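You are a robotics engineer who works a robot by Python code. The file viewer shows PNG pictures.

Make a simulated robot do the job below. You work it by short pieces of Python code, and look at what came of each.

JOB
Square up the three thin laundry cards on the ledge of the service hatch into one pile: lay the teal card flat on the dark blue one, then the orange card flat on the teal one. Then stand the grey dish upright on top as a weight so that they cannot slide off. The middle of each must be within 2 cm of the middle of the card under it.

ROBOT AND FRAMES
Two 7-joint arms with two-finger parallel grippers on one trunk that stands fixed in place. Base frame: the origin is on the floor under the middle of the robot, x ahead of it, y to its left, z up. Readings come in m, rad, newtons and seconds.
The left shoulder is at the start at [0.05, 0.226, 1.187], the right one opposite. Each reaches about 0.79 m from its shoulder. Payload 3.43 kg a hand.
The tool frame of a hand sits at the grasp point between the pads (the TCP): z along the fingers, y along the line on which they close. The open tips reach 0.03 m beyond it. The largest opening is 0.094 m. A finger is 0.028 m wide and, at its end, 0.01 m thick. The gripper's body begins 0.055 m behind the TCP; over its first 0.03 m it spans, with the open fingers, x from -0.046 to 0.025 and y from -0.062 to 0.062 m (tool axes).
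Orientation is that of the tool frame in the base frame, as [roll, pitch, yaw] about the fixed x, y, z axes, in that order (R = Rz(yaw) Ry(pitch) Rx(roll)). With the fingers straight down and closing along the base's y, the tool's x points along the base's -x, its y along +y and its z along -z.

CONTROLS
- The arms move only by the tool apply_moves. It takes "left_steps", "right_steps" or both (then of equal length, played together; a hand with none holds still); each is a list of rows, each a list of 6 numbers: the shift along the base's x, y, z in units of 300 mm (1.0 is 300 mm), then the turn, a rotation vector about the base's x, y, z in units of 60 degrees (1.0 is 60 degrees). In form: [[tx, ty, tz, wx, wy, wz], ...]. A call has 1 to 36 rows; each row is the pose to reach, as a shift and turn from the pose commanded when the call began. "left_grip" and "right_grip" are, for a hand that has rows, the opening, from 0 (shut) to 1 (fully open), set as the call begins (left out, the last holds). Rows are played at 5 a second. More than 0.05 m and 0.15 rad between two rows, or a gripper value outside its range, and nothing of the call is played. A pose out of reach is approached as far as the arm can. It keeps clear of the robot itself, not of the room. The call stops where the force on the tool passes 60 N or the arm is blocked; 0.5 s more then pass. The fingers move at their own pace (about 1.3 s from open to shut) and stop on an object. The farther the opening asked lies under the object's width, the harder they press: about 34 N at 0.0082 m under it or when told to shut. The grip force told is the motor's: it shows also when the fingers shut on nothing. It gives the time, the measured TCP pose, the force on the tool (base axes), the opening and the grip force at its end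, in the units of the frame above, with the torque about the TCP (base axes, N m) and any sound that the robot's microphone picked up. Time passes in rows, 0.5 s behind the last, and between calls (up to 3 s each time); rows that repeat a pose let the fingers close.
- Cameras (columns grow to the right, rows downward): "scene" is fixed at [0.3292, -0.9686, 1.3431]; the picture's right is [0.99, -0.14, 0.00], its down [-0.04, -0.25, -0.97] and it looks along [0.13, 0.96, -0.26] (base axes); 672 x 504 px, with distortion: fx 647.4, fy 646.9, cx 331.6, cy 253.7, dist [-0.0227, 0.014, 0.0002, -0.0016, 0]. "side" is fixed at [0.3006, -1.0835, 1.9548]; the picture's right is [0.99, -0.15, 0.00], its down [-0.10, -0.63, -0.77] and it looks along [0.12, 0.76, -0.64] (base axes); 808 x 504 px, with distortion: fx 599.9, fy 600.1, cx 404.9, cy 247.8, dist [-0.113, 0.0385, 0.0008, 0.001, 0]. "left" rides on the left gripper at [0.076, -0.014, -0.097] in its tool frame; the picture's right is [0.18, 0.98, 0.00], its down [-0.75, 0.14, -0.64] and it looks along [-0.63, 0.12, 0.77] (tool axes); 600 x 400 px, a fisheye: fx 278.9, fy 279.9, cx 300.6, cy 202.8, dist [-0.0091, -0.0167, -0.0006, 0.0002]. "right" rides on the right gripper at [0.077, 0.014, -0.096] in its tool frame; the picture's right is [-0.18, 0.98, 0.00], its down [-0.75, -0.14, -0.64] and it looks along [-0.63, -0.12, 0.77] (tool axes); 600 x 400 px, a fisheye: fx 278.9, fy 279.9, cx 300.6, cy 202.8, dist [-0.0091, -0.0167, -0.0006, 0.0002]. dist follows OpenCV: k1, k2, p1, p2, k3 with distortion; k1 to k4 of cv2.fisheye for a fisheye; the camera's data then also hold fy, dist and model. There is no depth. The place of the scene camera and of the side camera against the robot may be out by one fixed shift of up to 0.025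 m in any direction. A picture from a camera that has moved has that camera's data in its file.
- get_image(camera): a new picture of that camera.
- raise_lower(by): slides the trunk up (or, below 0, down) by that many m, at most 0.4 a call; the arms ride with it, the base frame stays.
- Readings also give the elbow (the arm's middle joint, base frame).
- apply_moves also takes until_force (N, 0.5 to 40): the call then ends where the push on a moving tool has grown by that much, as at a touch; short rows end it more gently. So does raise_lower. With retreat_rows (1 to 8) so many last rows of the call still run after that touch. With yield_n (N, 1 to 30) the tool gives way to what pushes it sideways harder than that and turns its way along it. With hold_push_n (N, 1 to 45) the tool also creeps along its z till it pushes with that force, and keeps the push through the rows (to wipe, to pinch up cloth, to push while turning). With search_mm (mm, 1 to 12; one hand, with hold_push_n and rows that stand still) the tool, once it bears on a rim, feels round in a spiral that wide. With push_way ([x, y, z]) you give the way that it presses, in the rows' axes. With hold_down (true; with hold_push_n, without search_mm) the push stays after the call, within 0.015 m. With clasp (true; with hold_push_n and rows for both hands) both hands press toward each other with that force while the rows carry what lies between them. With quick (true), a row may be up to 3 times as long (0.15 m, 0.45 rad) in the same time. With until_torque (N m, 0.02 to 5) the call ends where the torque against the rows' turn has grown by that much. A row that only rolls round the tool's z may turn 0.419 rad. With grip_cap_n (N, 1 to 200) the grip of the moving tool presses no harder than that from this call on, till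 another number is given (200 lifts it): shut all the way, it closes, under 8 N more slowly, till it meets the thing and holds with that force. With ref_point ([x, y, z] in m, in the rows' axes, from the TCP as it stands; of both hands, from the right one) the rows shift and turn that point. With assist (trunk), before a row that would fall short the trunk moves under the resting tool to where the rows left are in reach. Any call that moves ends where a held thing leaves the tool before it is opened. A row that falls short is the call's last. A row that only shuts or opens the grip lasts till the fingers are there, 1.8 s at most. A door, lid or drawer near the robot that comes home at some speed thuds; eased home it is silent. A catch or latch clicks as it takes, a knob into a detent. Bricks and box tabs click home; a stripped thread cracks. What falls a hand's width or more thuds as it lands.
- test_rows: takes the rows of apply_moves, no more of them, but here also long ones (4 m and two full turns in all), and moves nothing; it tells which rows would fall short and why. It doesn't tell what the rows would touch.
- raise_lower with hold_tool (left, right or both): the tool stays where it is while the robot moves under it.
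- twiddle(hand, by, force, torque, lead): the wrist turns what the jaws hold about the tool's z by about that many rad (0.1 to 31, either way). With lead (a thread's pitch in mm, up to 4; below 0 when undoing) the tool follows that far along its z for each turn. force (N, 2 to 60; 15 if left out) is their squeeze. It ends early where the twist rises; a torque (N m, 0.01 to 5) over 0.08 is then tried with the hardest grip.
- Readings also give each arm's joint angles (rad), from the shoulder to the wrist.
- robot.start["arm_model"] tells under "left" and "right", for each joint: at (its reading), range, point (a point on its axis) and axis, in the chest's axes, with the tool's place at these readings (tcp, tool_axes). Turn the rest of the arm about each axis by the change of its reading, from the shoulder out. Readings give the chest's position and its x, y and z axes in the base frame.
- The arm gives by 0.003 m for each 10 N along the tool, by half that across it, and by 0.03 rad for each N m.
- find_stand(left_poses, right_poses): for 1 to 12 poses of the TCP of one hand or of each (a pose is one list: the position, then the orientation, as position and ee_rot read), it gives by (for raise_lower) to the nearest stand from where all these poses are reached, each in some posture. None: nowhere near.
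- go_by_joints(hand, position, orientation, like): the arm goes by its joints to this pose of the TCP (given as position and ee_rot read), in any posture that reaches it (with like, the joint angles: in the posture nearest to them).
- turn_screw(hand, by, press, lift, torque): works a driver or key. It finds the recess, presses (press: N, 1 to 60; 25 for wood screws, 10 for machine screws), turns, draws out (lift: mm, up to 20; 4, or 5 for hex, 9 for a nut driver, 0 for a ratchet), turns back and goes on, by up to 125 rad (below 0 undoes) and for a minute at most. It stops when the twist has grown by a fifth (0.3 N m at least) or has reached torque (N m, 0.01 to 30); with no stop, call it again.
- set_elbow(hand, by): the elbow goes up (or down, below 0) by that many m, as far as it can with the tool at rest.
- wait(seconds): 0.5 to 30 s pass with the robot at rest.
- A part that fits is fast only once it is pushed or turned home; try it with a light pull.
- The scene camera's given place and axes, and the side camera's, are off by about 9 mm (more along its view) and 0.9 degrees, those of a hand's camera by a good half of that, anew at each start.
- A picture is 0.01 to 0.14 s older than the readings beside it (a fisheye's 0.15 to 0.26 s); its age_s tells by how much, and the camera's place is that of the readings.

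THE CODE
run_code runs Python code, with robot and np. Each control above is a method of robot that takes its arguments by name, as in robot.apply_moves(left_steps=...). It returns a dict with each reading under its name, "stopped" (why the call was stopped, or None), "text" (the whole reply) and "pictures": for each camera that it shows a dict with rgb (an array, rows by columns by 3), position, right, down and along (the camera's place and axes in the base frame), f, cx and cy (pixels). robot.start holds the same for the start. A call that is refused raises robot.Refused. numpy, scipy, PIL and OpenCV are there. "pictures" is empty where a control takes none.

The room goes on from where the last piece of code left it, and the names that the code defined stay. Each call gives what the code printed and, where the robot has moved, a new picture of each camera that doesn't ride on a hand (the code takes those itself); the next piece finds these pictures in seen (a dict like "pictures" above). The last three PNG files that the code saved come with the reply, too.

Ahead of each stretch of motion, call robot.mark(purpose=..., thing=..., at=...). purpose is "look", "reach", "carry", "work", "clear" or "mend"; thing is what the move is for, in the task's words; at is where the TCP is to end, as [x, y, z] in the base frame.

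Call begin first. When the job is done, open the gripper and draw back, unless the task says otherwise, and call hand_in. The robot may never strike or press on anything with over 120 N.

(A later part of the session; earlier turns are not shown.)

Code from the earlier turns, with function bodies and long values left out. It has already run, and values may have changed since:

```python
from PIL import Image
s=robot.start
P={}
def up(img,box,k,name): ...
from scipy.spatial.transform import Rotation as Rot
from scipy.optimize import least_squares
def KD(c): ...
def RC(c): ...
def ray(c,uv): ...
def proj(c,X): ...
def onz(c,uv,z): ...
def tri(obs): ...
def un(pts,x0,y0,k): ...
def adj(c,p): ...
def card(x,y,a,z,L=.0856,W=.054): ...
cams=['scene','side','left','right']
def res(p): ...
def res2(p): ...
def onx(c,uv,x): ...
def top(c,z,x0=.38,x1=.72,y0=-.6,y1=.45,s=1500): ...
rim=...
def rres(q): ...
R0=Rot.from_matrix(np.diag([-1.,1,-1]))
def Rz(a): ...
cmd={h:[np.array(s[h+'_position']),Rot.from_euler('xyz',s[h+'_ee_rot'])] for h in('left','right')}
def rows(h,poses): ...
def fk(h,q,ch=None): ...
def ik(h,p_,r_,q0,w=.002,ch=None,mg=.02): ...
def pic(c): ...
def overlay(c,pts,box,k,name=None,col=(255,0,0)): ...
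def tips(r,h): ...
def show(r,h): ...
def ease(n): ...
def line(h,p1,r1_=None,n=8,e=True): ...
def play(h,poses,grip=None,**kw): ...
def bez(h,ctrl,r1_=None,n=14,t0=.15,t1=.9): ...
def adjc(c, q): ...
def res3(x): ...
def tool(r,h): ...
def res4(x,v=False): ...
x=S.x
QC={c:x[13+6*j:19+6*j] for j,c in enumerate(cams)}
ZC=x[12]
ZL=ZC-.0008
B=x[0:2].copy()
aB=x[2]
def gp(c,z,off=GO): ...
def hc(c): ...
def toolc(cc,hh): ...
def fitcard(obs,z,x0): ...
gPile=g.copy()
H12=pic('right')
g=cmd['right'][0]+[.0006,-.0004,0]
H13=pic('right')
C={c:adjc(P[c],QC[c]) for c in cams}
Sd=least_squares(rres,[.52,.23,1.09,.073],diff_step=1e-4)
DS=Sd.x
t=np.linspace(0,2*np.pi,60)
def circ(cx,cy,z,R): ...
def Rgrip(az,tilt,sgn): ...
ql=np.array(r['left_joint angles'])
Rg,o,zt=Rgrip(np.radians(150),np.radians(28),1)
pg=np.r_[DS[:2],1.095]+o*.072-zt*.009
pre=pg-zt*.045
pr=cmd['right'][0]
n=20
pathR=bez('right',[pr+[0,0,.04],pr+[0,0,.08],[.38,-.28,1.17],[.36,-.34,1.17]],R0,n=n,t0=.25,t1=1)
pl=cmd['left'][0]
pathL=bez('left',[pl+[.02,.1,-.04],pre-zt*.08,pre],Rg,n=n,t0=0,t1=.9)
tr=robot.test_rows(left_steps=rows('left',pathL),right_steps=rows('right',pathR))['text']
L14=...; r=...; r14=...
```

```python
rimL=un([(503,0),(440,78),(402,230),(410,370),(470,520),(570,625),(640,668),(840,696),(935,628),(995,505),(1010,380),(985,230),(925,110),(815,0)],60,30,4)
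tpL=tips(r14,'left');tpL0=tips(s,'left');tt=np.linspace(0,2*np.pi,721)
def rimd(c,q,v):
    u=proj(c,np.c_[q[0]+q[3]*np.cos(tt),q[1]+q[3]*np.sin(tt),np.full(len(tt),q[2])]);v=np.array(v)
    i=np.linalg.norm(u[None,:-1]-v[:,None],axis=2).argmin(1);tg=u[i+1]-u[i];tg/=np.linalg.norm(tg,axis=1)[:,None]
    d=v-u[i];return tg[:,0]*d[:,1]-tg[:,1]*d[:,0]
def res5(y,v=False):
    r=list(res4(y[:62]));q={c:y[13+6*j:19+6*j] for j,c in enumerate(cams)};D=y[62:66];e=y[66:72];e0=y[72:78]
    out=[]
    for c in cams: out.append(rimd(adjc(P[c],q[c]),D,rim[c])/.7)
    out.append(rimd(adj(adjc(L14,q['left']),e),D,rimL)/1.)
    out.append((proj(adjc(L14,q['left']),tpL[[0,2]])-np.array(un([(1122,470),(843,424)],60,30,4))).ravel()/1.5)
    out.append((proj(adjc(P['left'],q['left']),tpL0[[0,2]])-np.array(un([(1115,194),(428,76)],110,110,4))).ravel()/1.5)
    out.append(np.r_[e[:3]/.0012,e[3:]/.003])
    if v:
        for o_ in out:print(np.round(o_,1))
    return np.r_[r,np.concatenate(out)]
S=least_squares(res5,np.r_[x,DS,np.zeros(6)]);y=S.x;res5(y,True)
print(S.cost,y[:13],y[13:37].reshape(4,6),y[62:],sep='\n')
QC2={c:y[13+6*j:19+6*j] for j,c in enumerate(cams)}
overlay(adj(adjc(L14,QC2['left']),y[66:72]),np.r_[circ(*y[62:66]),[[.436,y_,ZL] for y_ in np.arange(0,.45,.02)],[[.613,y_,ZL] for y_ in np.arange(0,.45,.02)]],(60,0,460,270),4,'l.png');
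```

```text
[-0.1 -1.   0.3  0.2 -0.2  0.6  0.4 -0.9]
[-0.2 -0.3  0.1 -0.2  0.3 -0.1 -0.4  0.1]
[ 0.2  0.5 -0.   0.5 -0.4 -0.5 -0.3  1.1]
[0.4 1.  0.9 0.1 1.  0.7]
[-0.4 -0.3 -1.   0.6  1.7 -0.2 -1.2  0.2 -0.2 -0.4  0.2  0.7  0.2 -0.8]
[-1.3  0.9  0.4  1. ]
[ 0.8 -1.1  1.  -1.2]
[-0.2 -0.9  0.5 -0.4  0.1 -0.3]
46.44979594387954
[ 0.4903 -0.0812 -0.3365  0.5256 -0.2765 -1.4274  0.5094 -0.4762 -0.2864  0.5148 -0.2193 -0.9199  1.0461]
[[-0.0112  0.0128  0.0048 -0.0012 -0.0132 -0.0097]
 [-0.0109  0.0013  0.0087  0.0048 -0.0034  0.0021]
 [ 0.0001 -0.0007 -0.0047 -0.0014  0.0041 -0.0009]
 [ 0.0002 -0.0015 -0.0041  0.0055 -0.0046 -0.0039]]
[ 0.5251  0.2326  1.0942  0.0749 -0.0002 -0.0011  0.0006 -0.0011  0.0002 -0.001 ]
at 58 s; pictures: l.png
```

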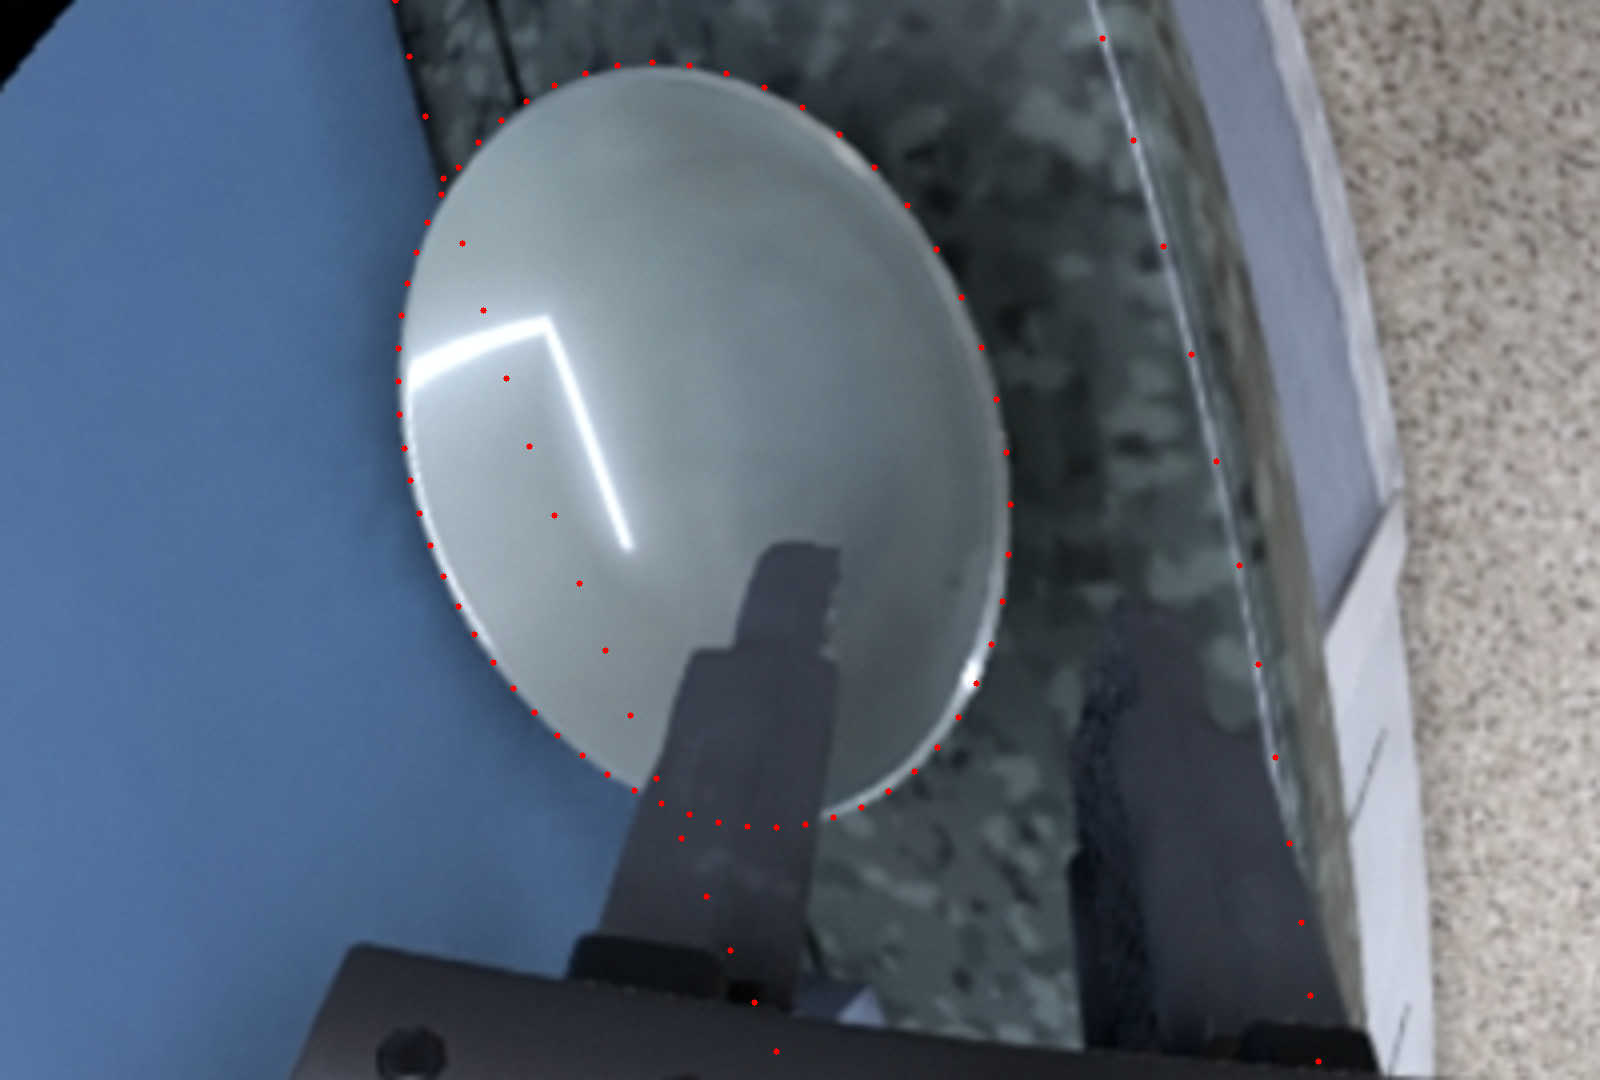

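```python
QC=QC2;DS=y[62:66].copy();B=y[:2].copy()
pg=np.r_[DS[0],DS[1]+.0007,1.0935]+o*.0722-zt*.009
robot.mark(purpose='reach',thing='grey dish',at=list(pg))
r=play('left',bez('left',[pg-zt*.025,pg],n=7))
F0=np.array(r['left_contact_force'])
L15=pic('left')
if not r['stopped'] and np.linalg.norm(F0)<2.5:
    r=play('left',[tuple(cmd['left'])],grip=0)
L16=pic('left');r16=r
overlay(adjc(L16,QC['left']),circ(*DS),(60,0,460,290),4,'l.png')
overlay(hc('scene'),circ(*DS),(305,170,415,250),10,'s.png');
```

```text
t 59.3 stopped None | pos [0.4604, 0.2726, 1.1012] rot [-2.652, -0.002, -2.094] F [-0.5, 0.1, -0.2] M [0.01, -0.01, 0.03] w 0.0358 g 0.1
    left joints allow a turn about the tool's z of: [1.571, -4.189]
t 60.3 stopped None | pos [0.4599, 0.2719, 1.1002] rot [-2.655, -0.002, -2.093] F [0.5, -0.4, 0.2] M [0.07, 0.05, 0.01] w 0.0062 g 33.9
    left joints allow a turn about the tool's z of: [1.571, -4.189]
at 60 s; pictures: scene, side, l.png, s.png
```

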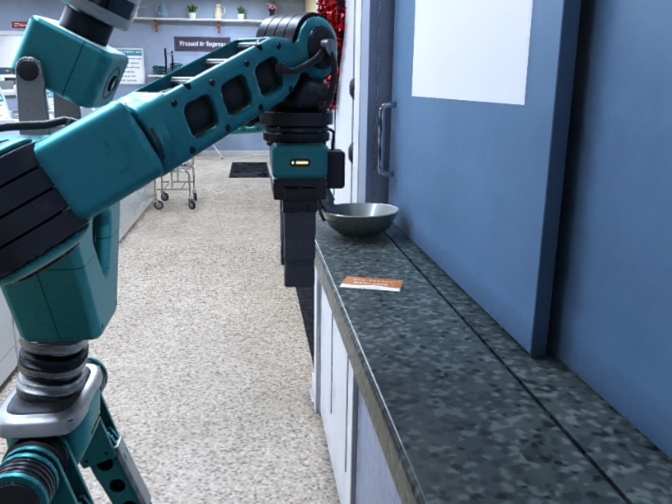

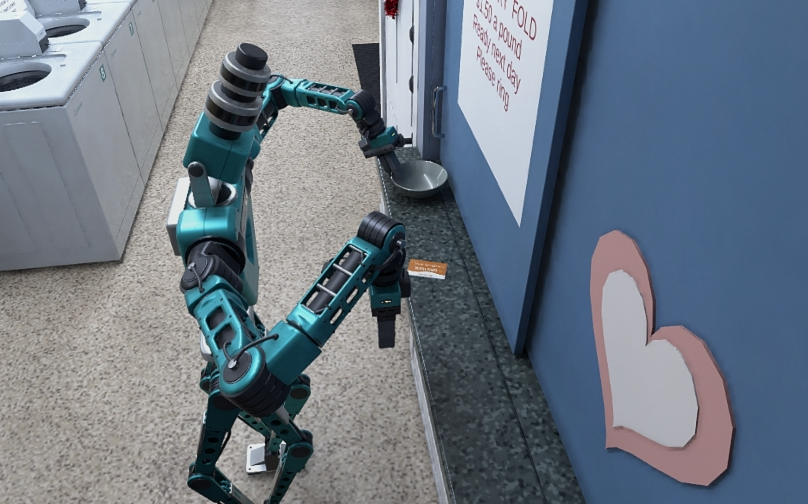

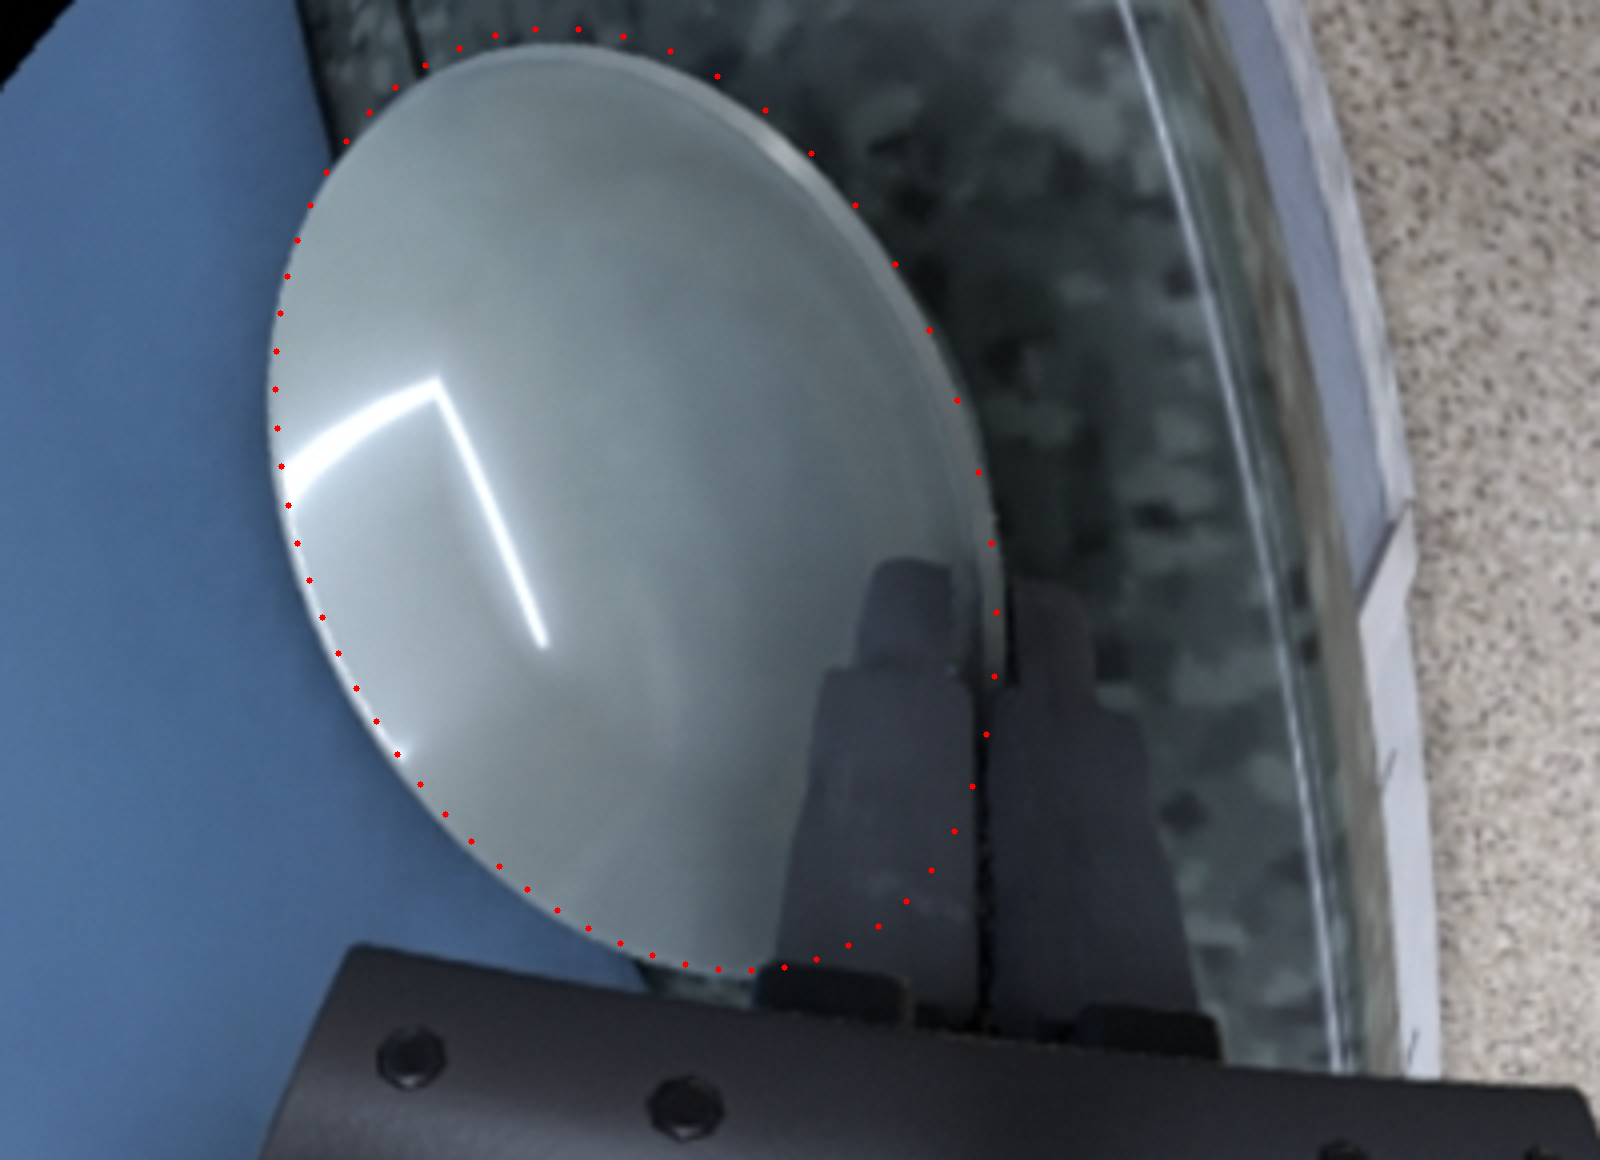

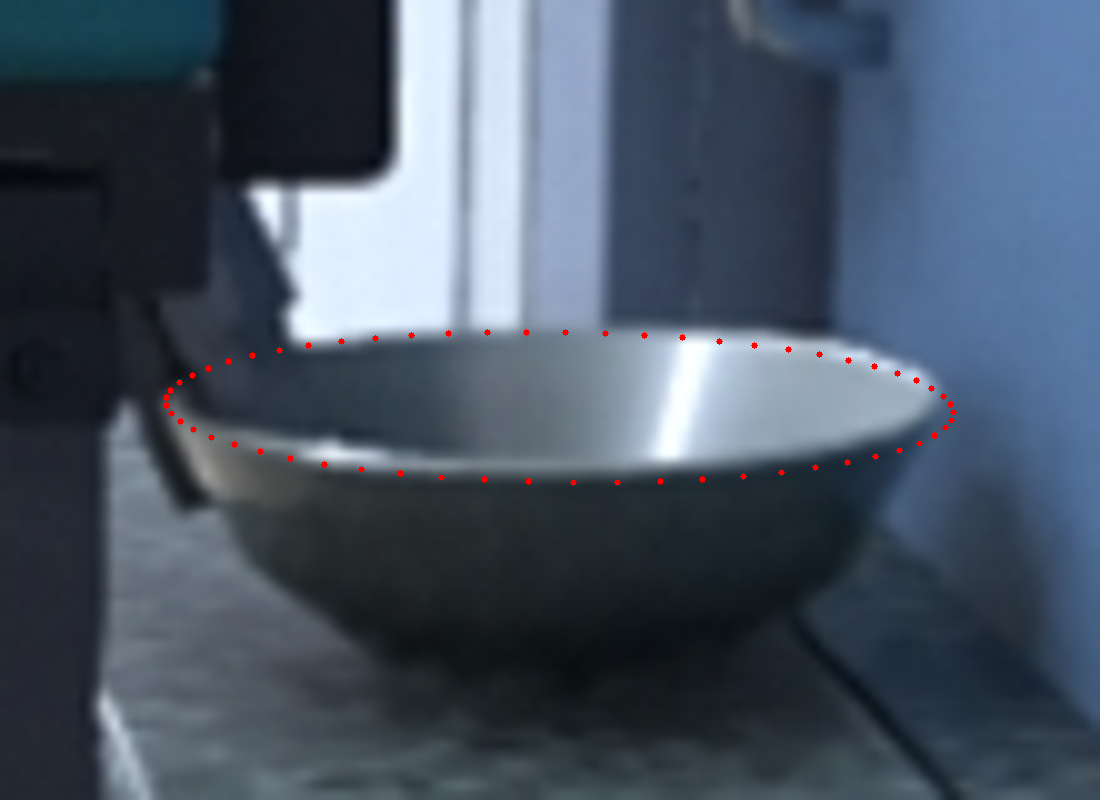

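```python
dxy=B-(DS[:2]+[-.0008,.0012])
p0=cmd['left'][0];gD=p0+[dxy[0],dxy[1],.0024];g=gD+[0,0,.009]
robot.mark(purpose='carry',thing='grey dish',at=list(gD))
path=bez('left',[p0+[0,0,.025],p0+[-.01,0,.045],g+[0,0,.04],g+[0,0,.015],g],n=26)
tr=robot.test_rows(left_steps=rows('left',path))['text'];print(tr)
if 'every row' in tr:
    r=play('left',path)
L17=pic('left');r17=r;S17=pic('scene');D17=pic('side')
tg=circ(B[0],B[1],DS[2]+.0114,DS[3])
overlay(adjc(L17,QC['left']),tg,(60,0,460,290),4,'l.png')
overlay(adjc(S17,QC['scene']),tg,(305,215,440,305),10,'s.png')
overlay(adjc(D17,QC['side']),tg,(380,210,480,300),12,'s2.png');
```

```text
every row is in reach
t 65.7 stopped None | pos [0.4266, -0.0429, 1.1124] rot [-2.657, 0.0, -2.093] F [-0.2, -0.1, -1.4] M [0.06, 0.13, -0.04] w 0.0062 g 34.1
    left joints allow a turn about the tool's z of: [2.443, -4.363]
at 66 s; pictures: scene, side, l.png, s.png, s2.png
```

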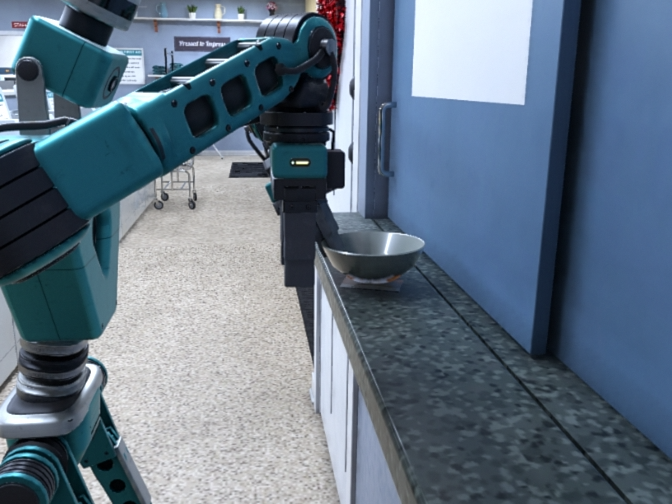

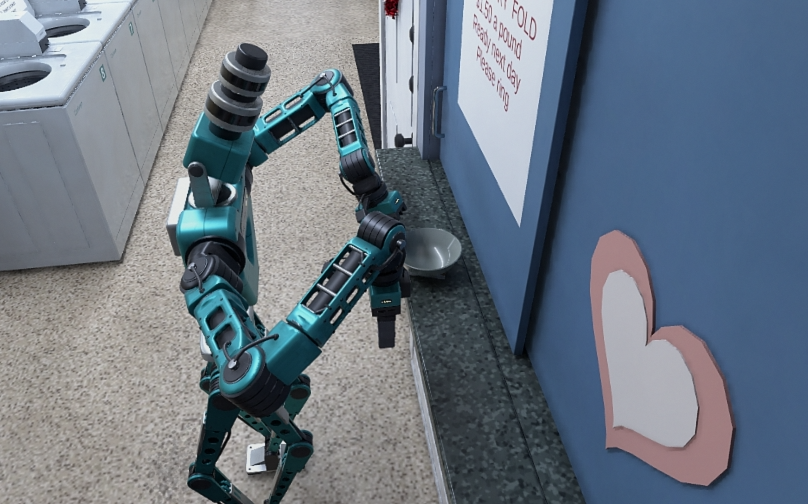

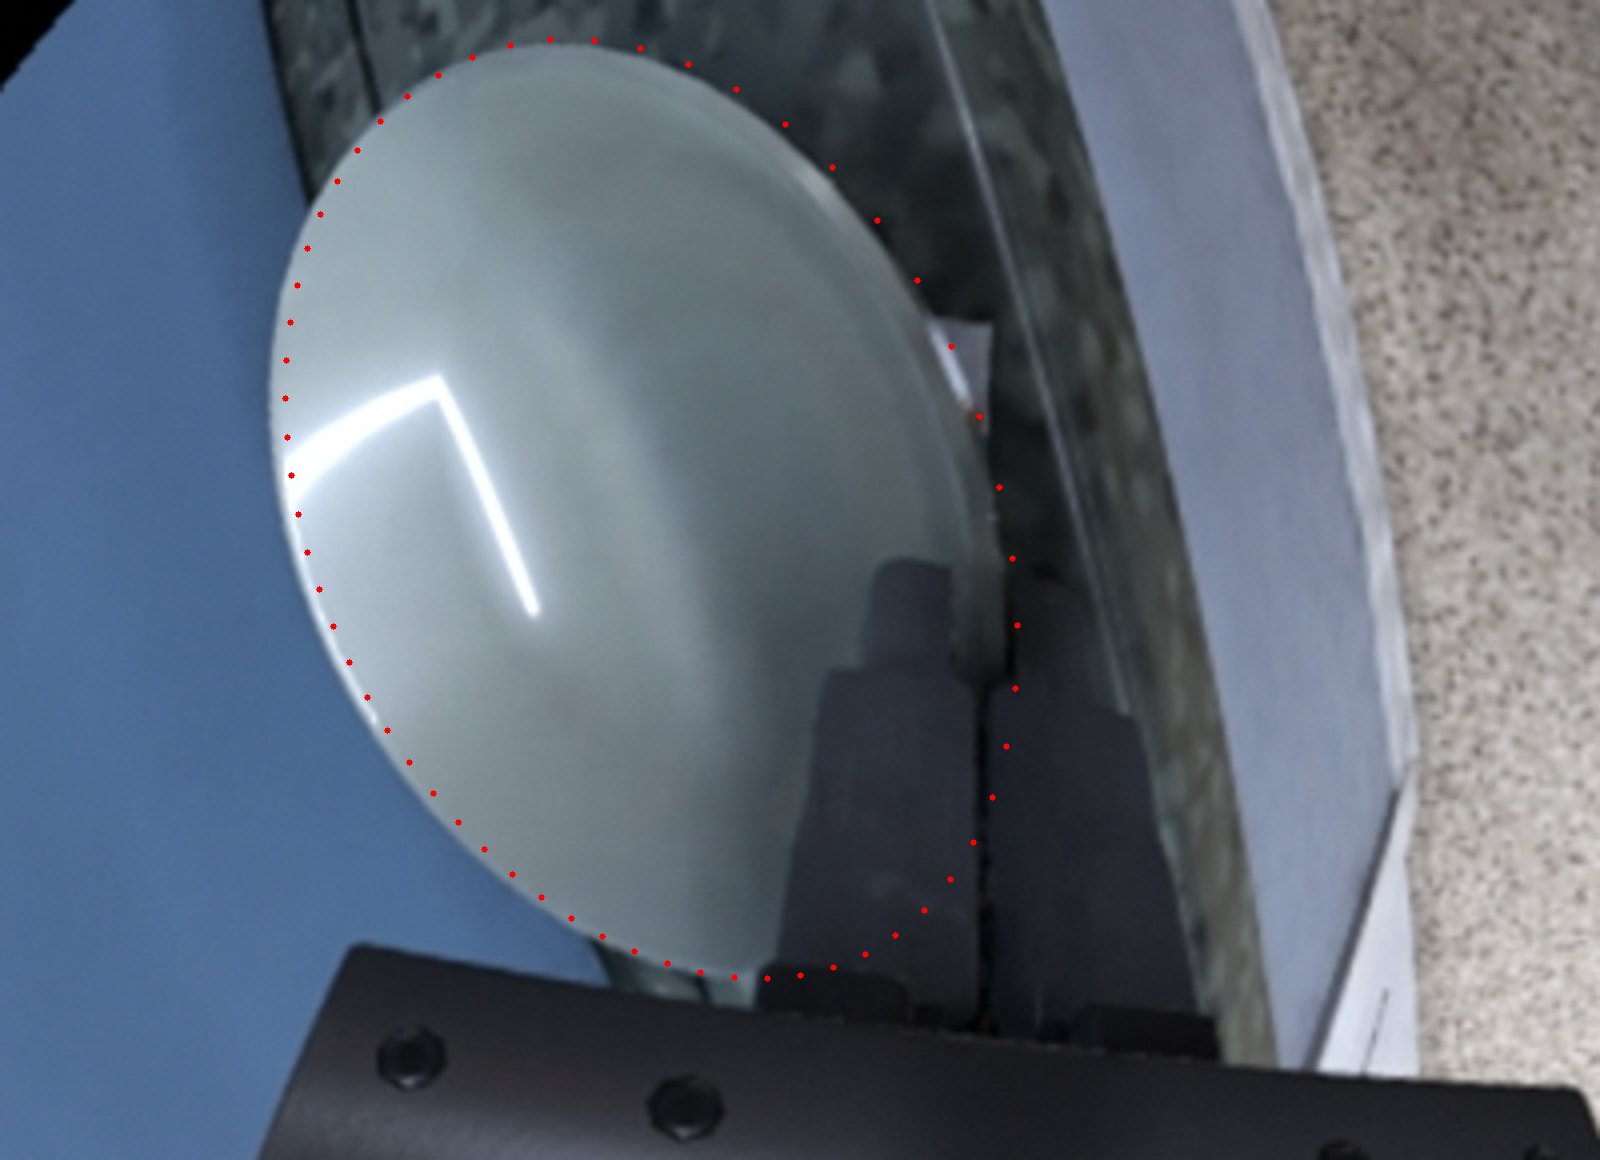

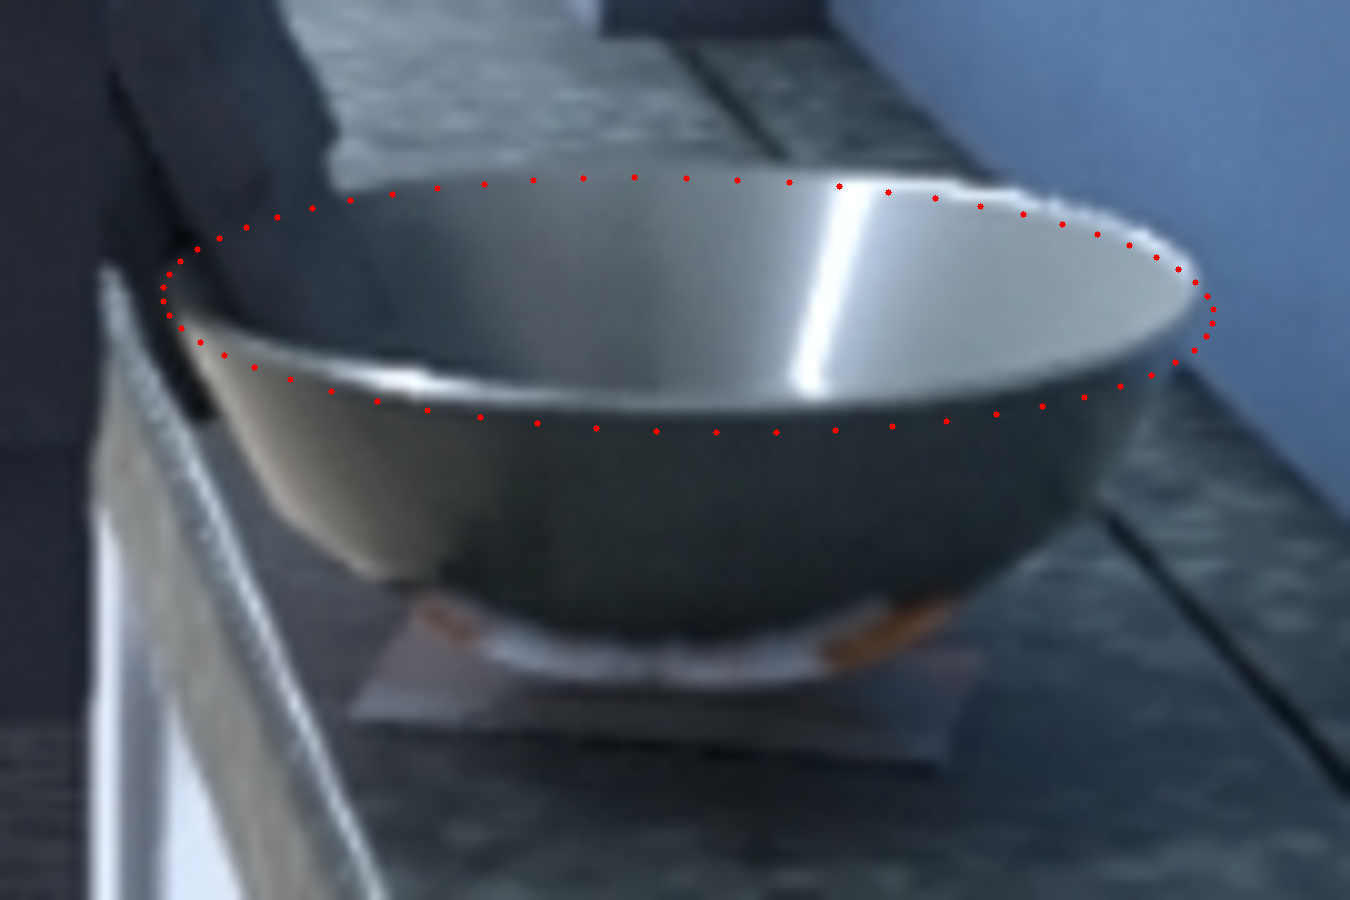

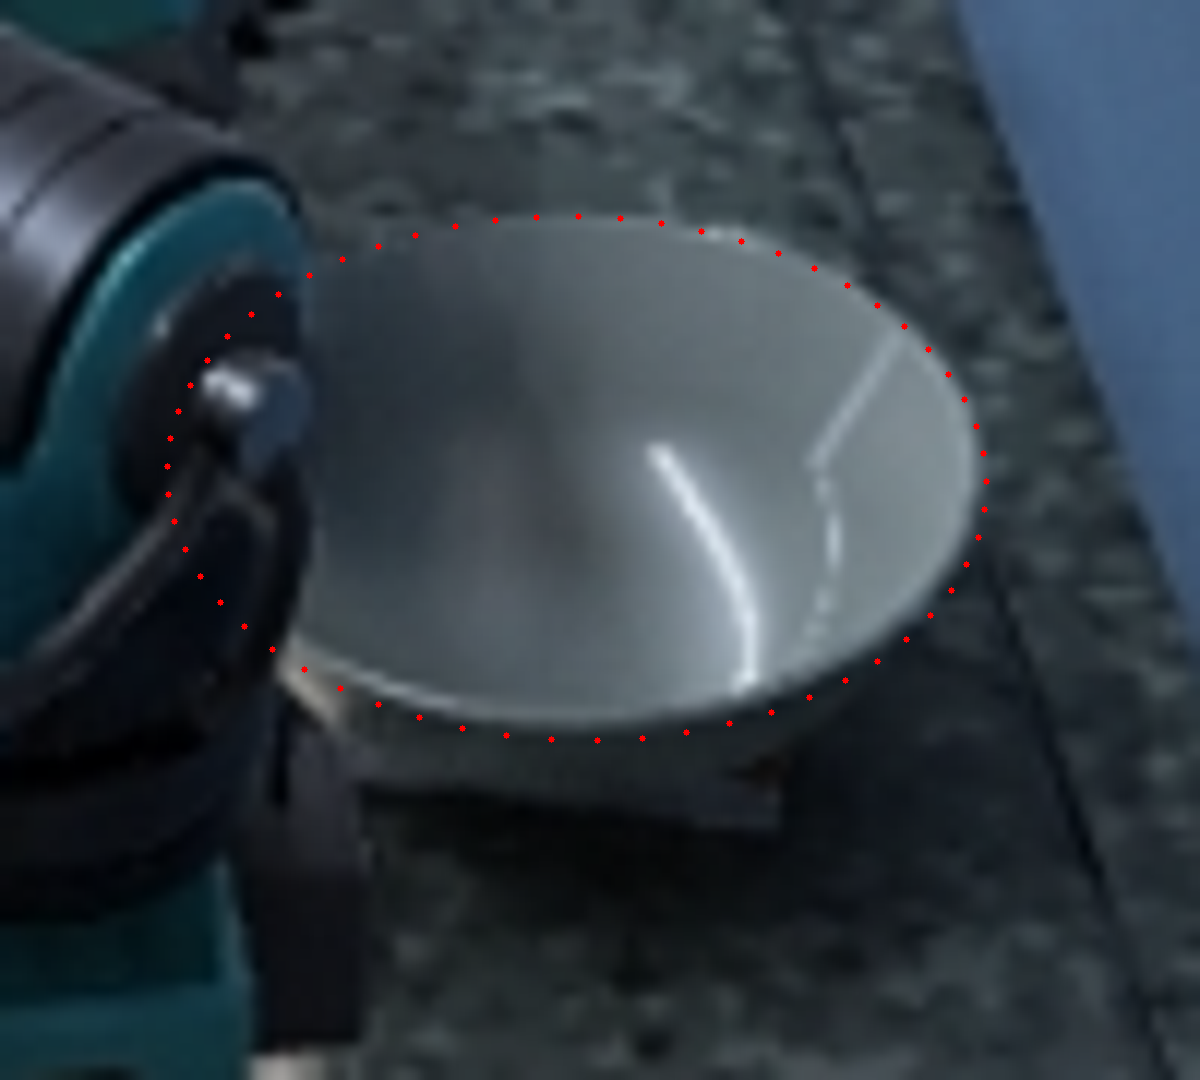

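```python
Rl=Rot.from_rotvec(np.cross(o,[0,0,1])*.02)*Rg
path=line('left',gD+[0,0,.002],Rl,n=4,e=False)+[(gD+[0,0,.002-.0006*i],Rl) for i in range(1,12)]
r=play('left',path,until_force=2.2)
print(gD)
tg=circ(B[0],B[1],DS[2]+.0024,DS[3])
overlay(hc('scene'),tg,(305,215,440,305),10,'s.png');
```

```text
t 68.3 stopped stopped in row 11 (left hand): the force on the tool changed by as much as was asked; the commanded pose now lies on the row's line, as far along as the tool got | pos [0.4252, -0.0438, 1.1031] rot [-2.673, 0.0, -2.096] F [1.4, 0.0, -1.2] M [0.05, 0.09, -0.02] w 0.0062 g 33.9
    left joints allow a turn about the tool's z of: [2.443, -3.316]
    stopped in row 11 (left hand): the force on the tool changed by as much as was asked; the commanded pose now lies on the row's line, as far along as the tool got
[ 0.4249 -0.0435  1.1038]
at 68 s; pictures: scene, side, s.png
```

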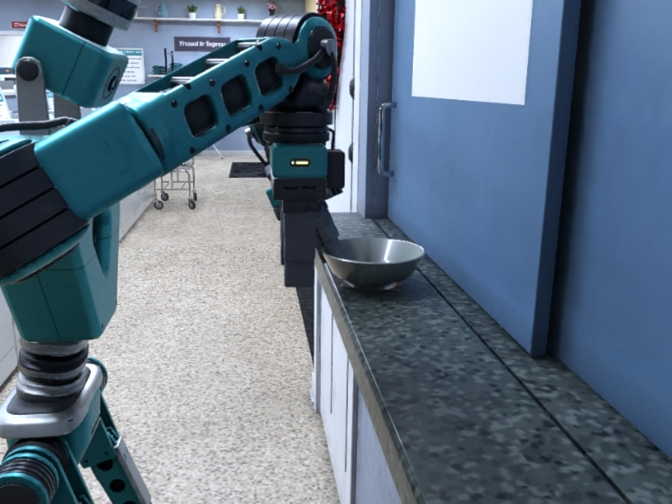

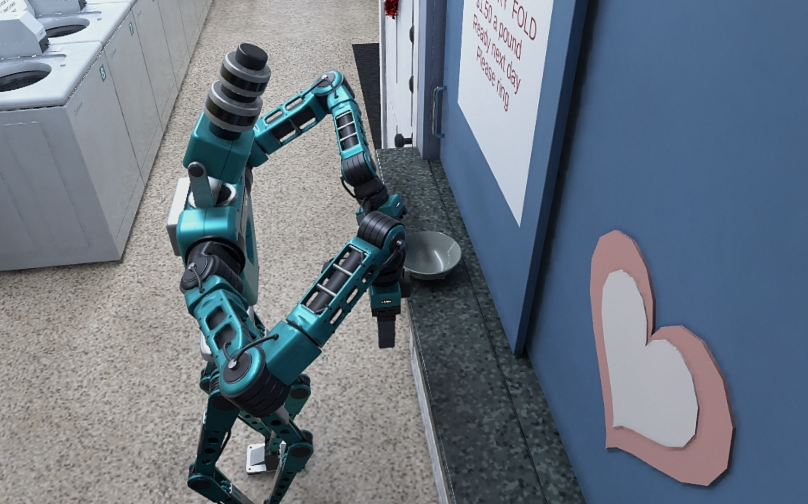

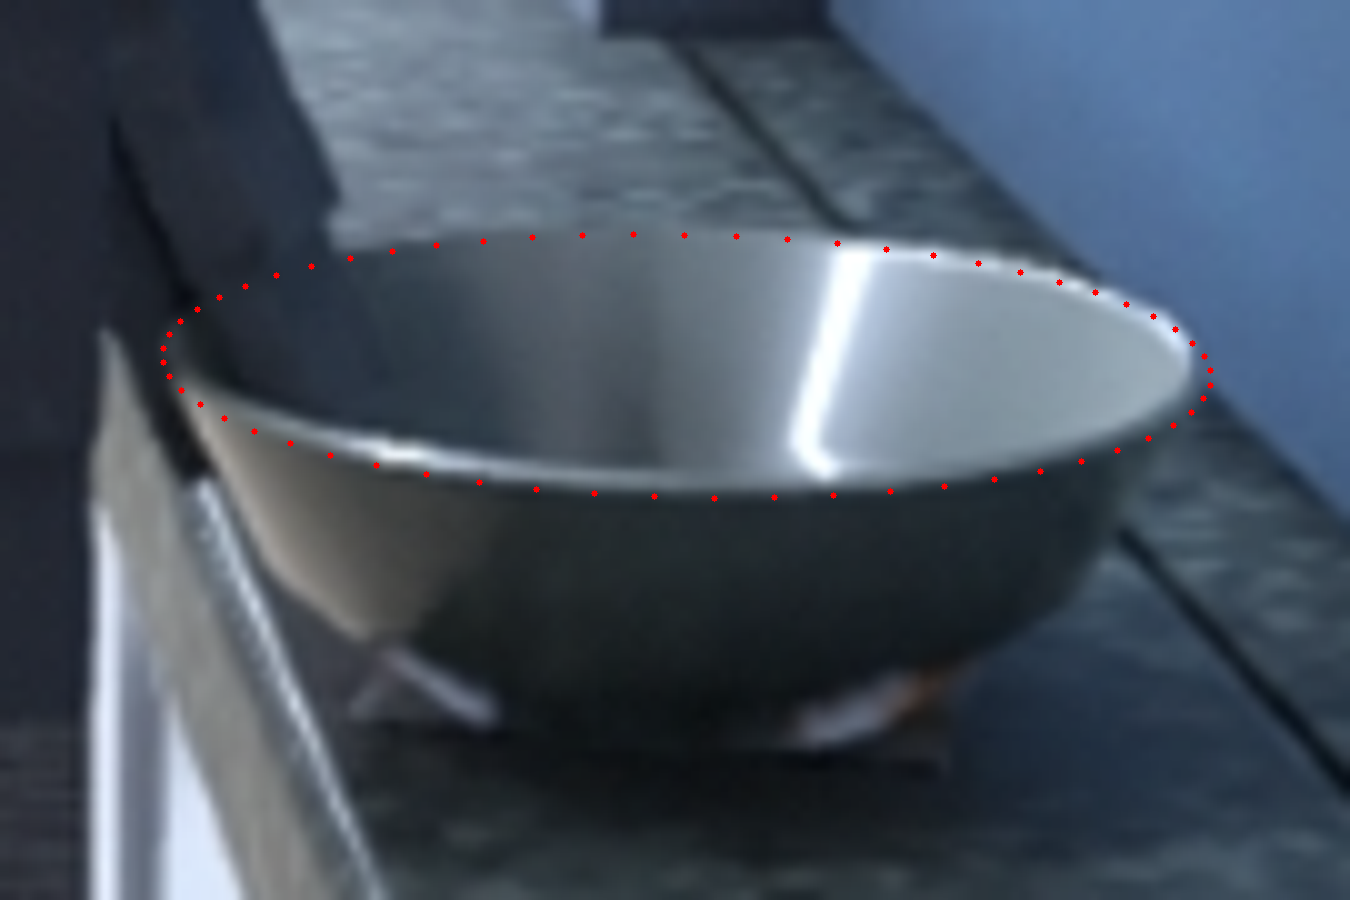

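```python
p0=cmd['left'][0];end=np.array([.36,.07,1.2])
robot.mark(purpose='clear',thing='grey dish',at=list(end))
r=play('left',[tuple(cmd['left'])],grip=.04/.094)
path=bez('left',[p0-zt*.04,p0-zt*.09,end],n=12)
print(robot.test_rows(left_steps=rows('left',path))['text'])
r=play('left',path)
Lf=hc('left');Sf=hc('scene');Df=hc('side');Rf=hc('right')
pts=np.r_[tg,card(B[0],B[1],aB,ZC+.0012)]
a=overlay(Lf,pts,(0,0,600,400),2);b=overlay(Rf,pts,(0,0,600,400),2)
Image.fromarray(np.vstack([a,b])).save('l.png')
overlay(Sf,pts,(305,215,440,305),10,'s.png')
overlay(Df,pts,(380,210,480,300),12,'s2.png');
```

```text
t 69.3 stopped None | pos [0.4252, -0.0438, 1.1031] rot [-2.673, 0.0, -2.096] F [-0.3, -0.1, -0.5] M [0.02, 0.03, 0.01] w 0.0403 g 0.0
    left joints allow a turn about the tool's z of: [2.443, -3.316]
every row is in reach
t 72.1 stopped None | pos [0.3613, 0.0703, 1.2] rot [-2.671, 0.0, -2.096] F [0.4, 0.3, -0.5] M [0.01, -0.02, -0.03] w 0.0403 g 0.1
    left joints allow a turn about the tool's z of: [2.443, -4.014]
at 72 s; pictures: scene, side, l.png, s.png, s2.png
```

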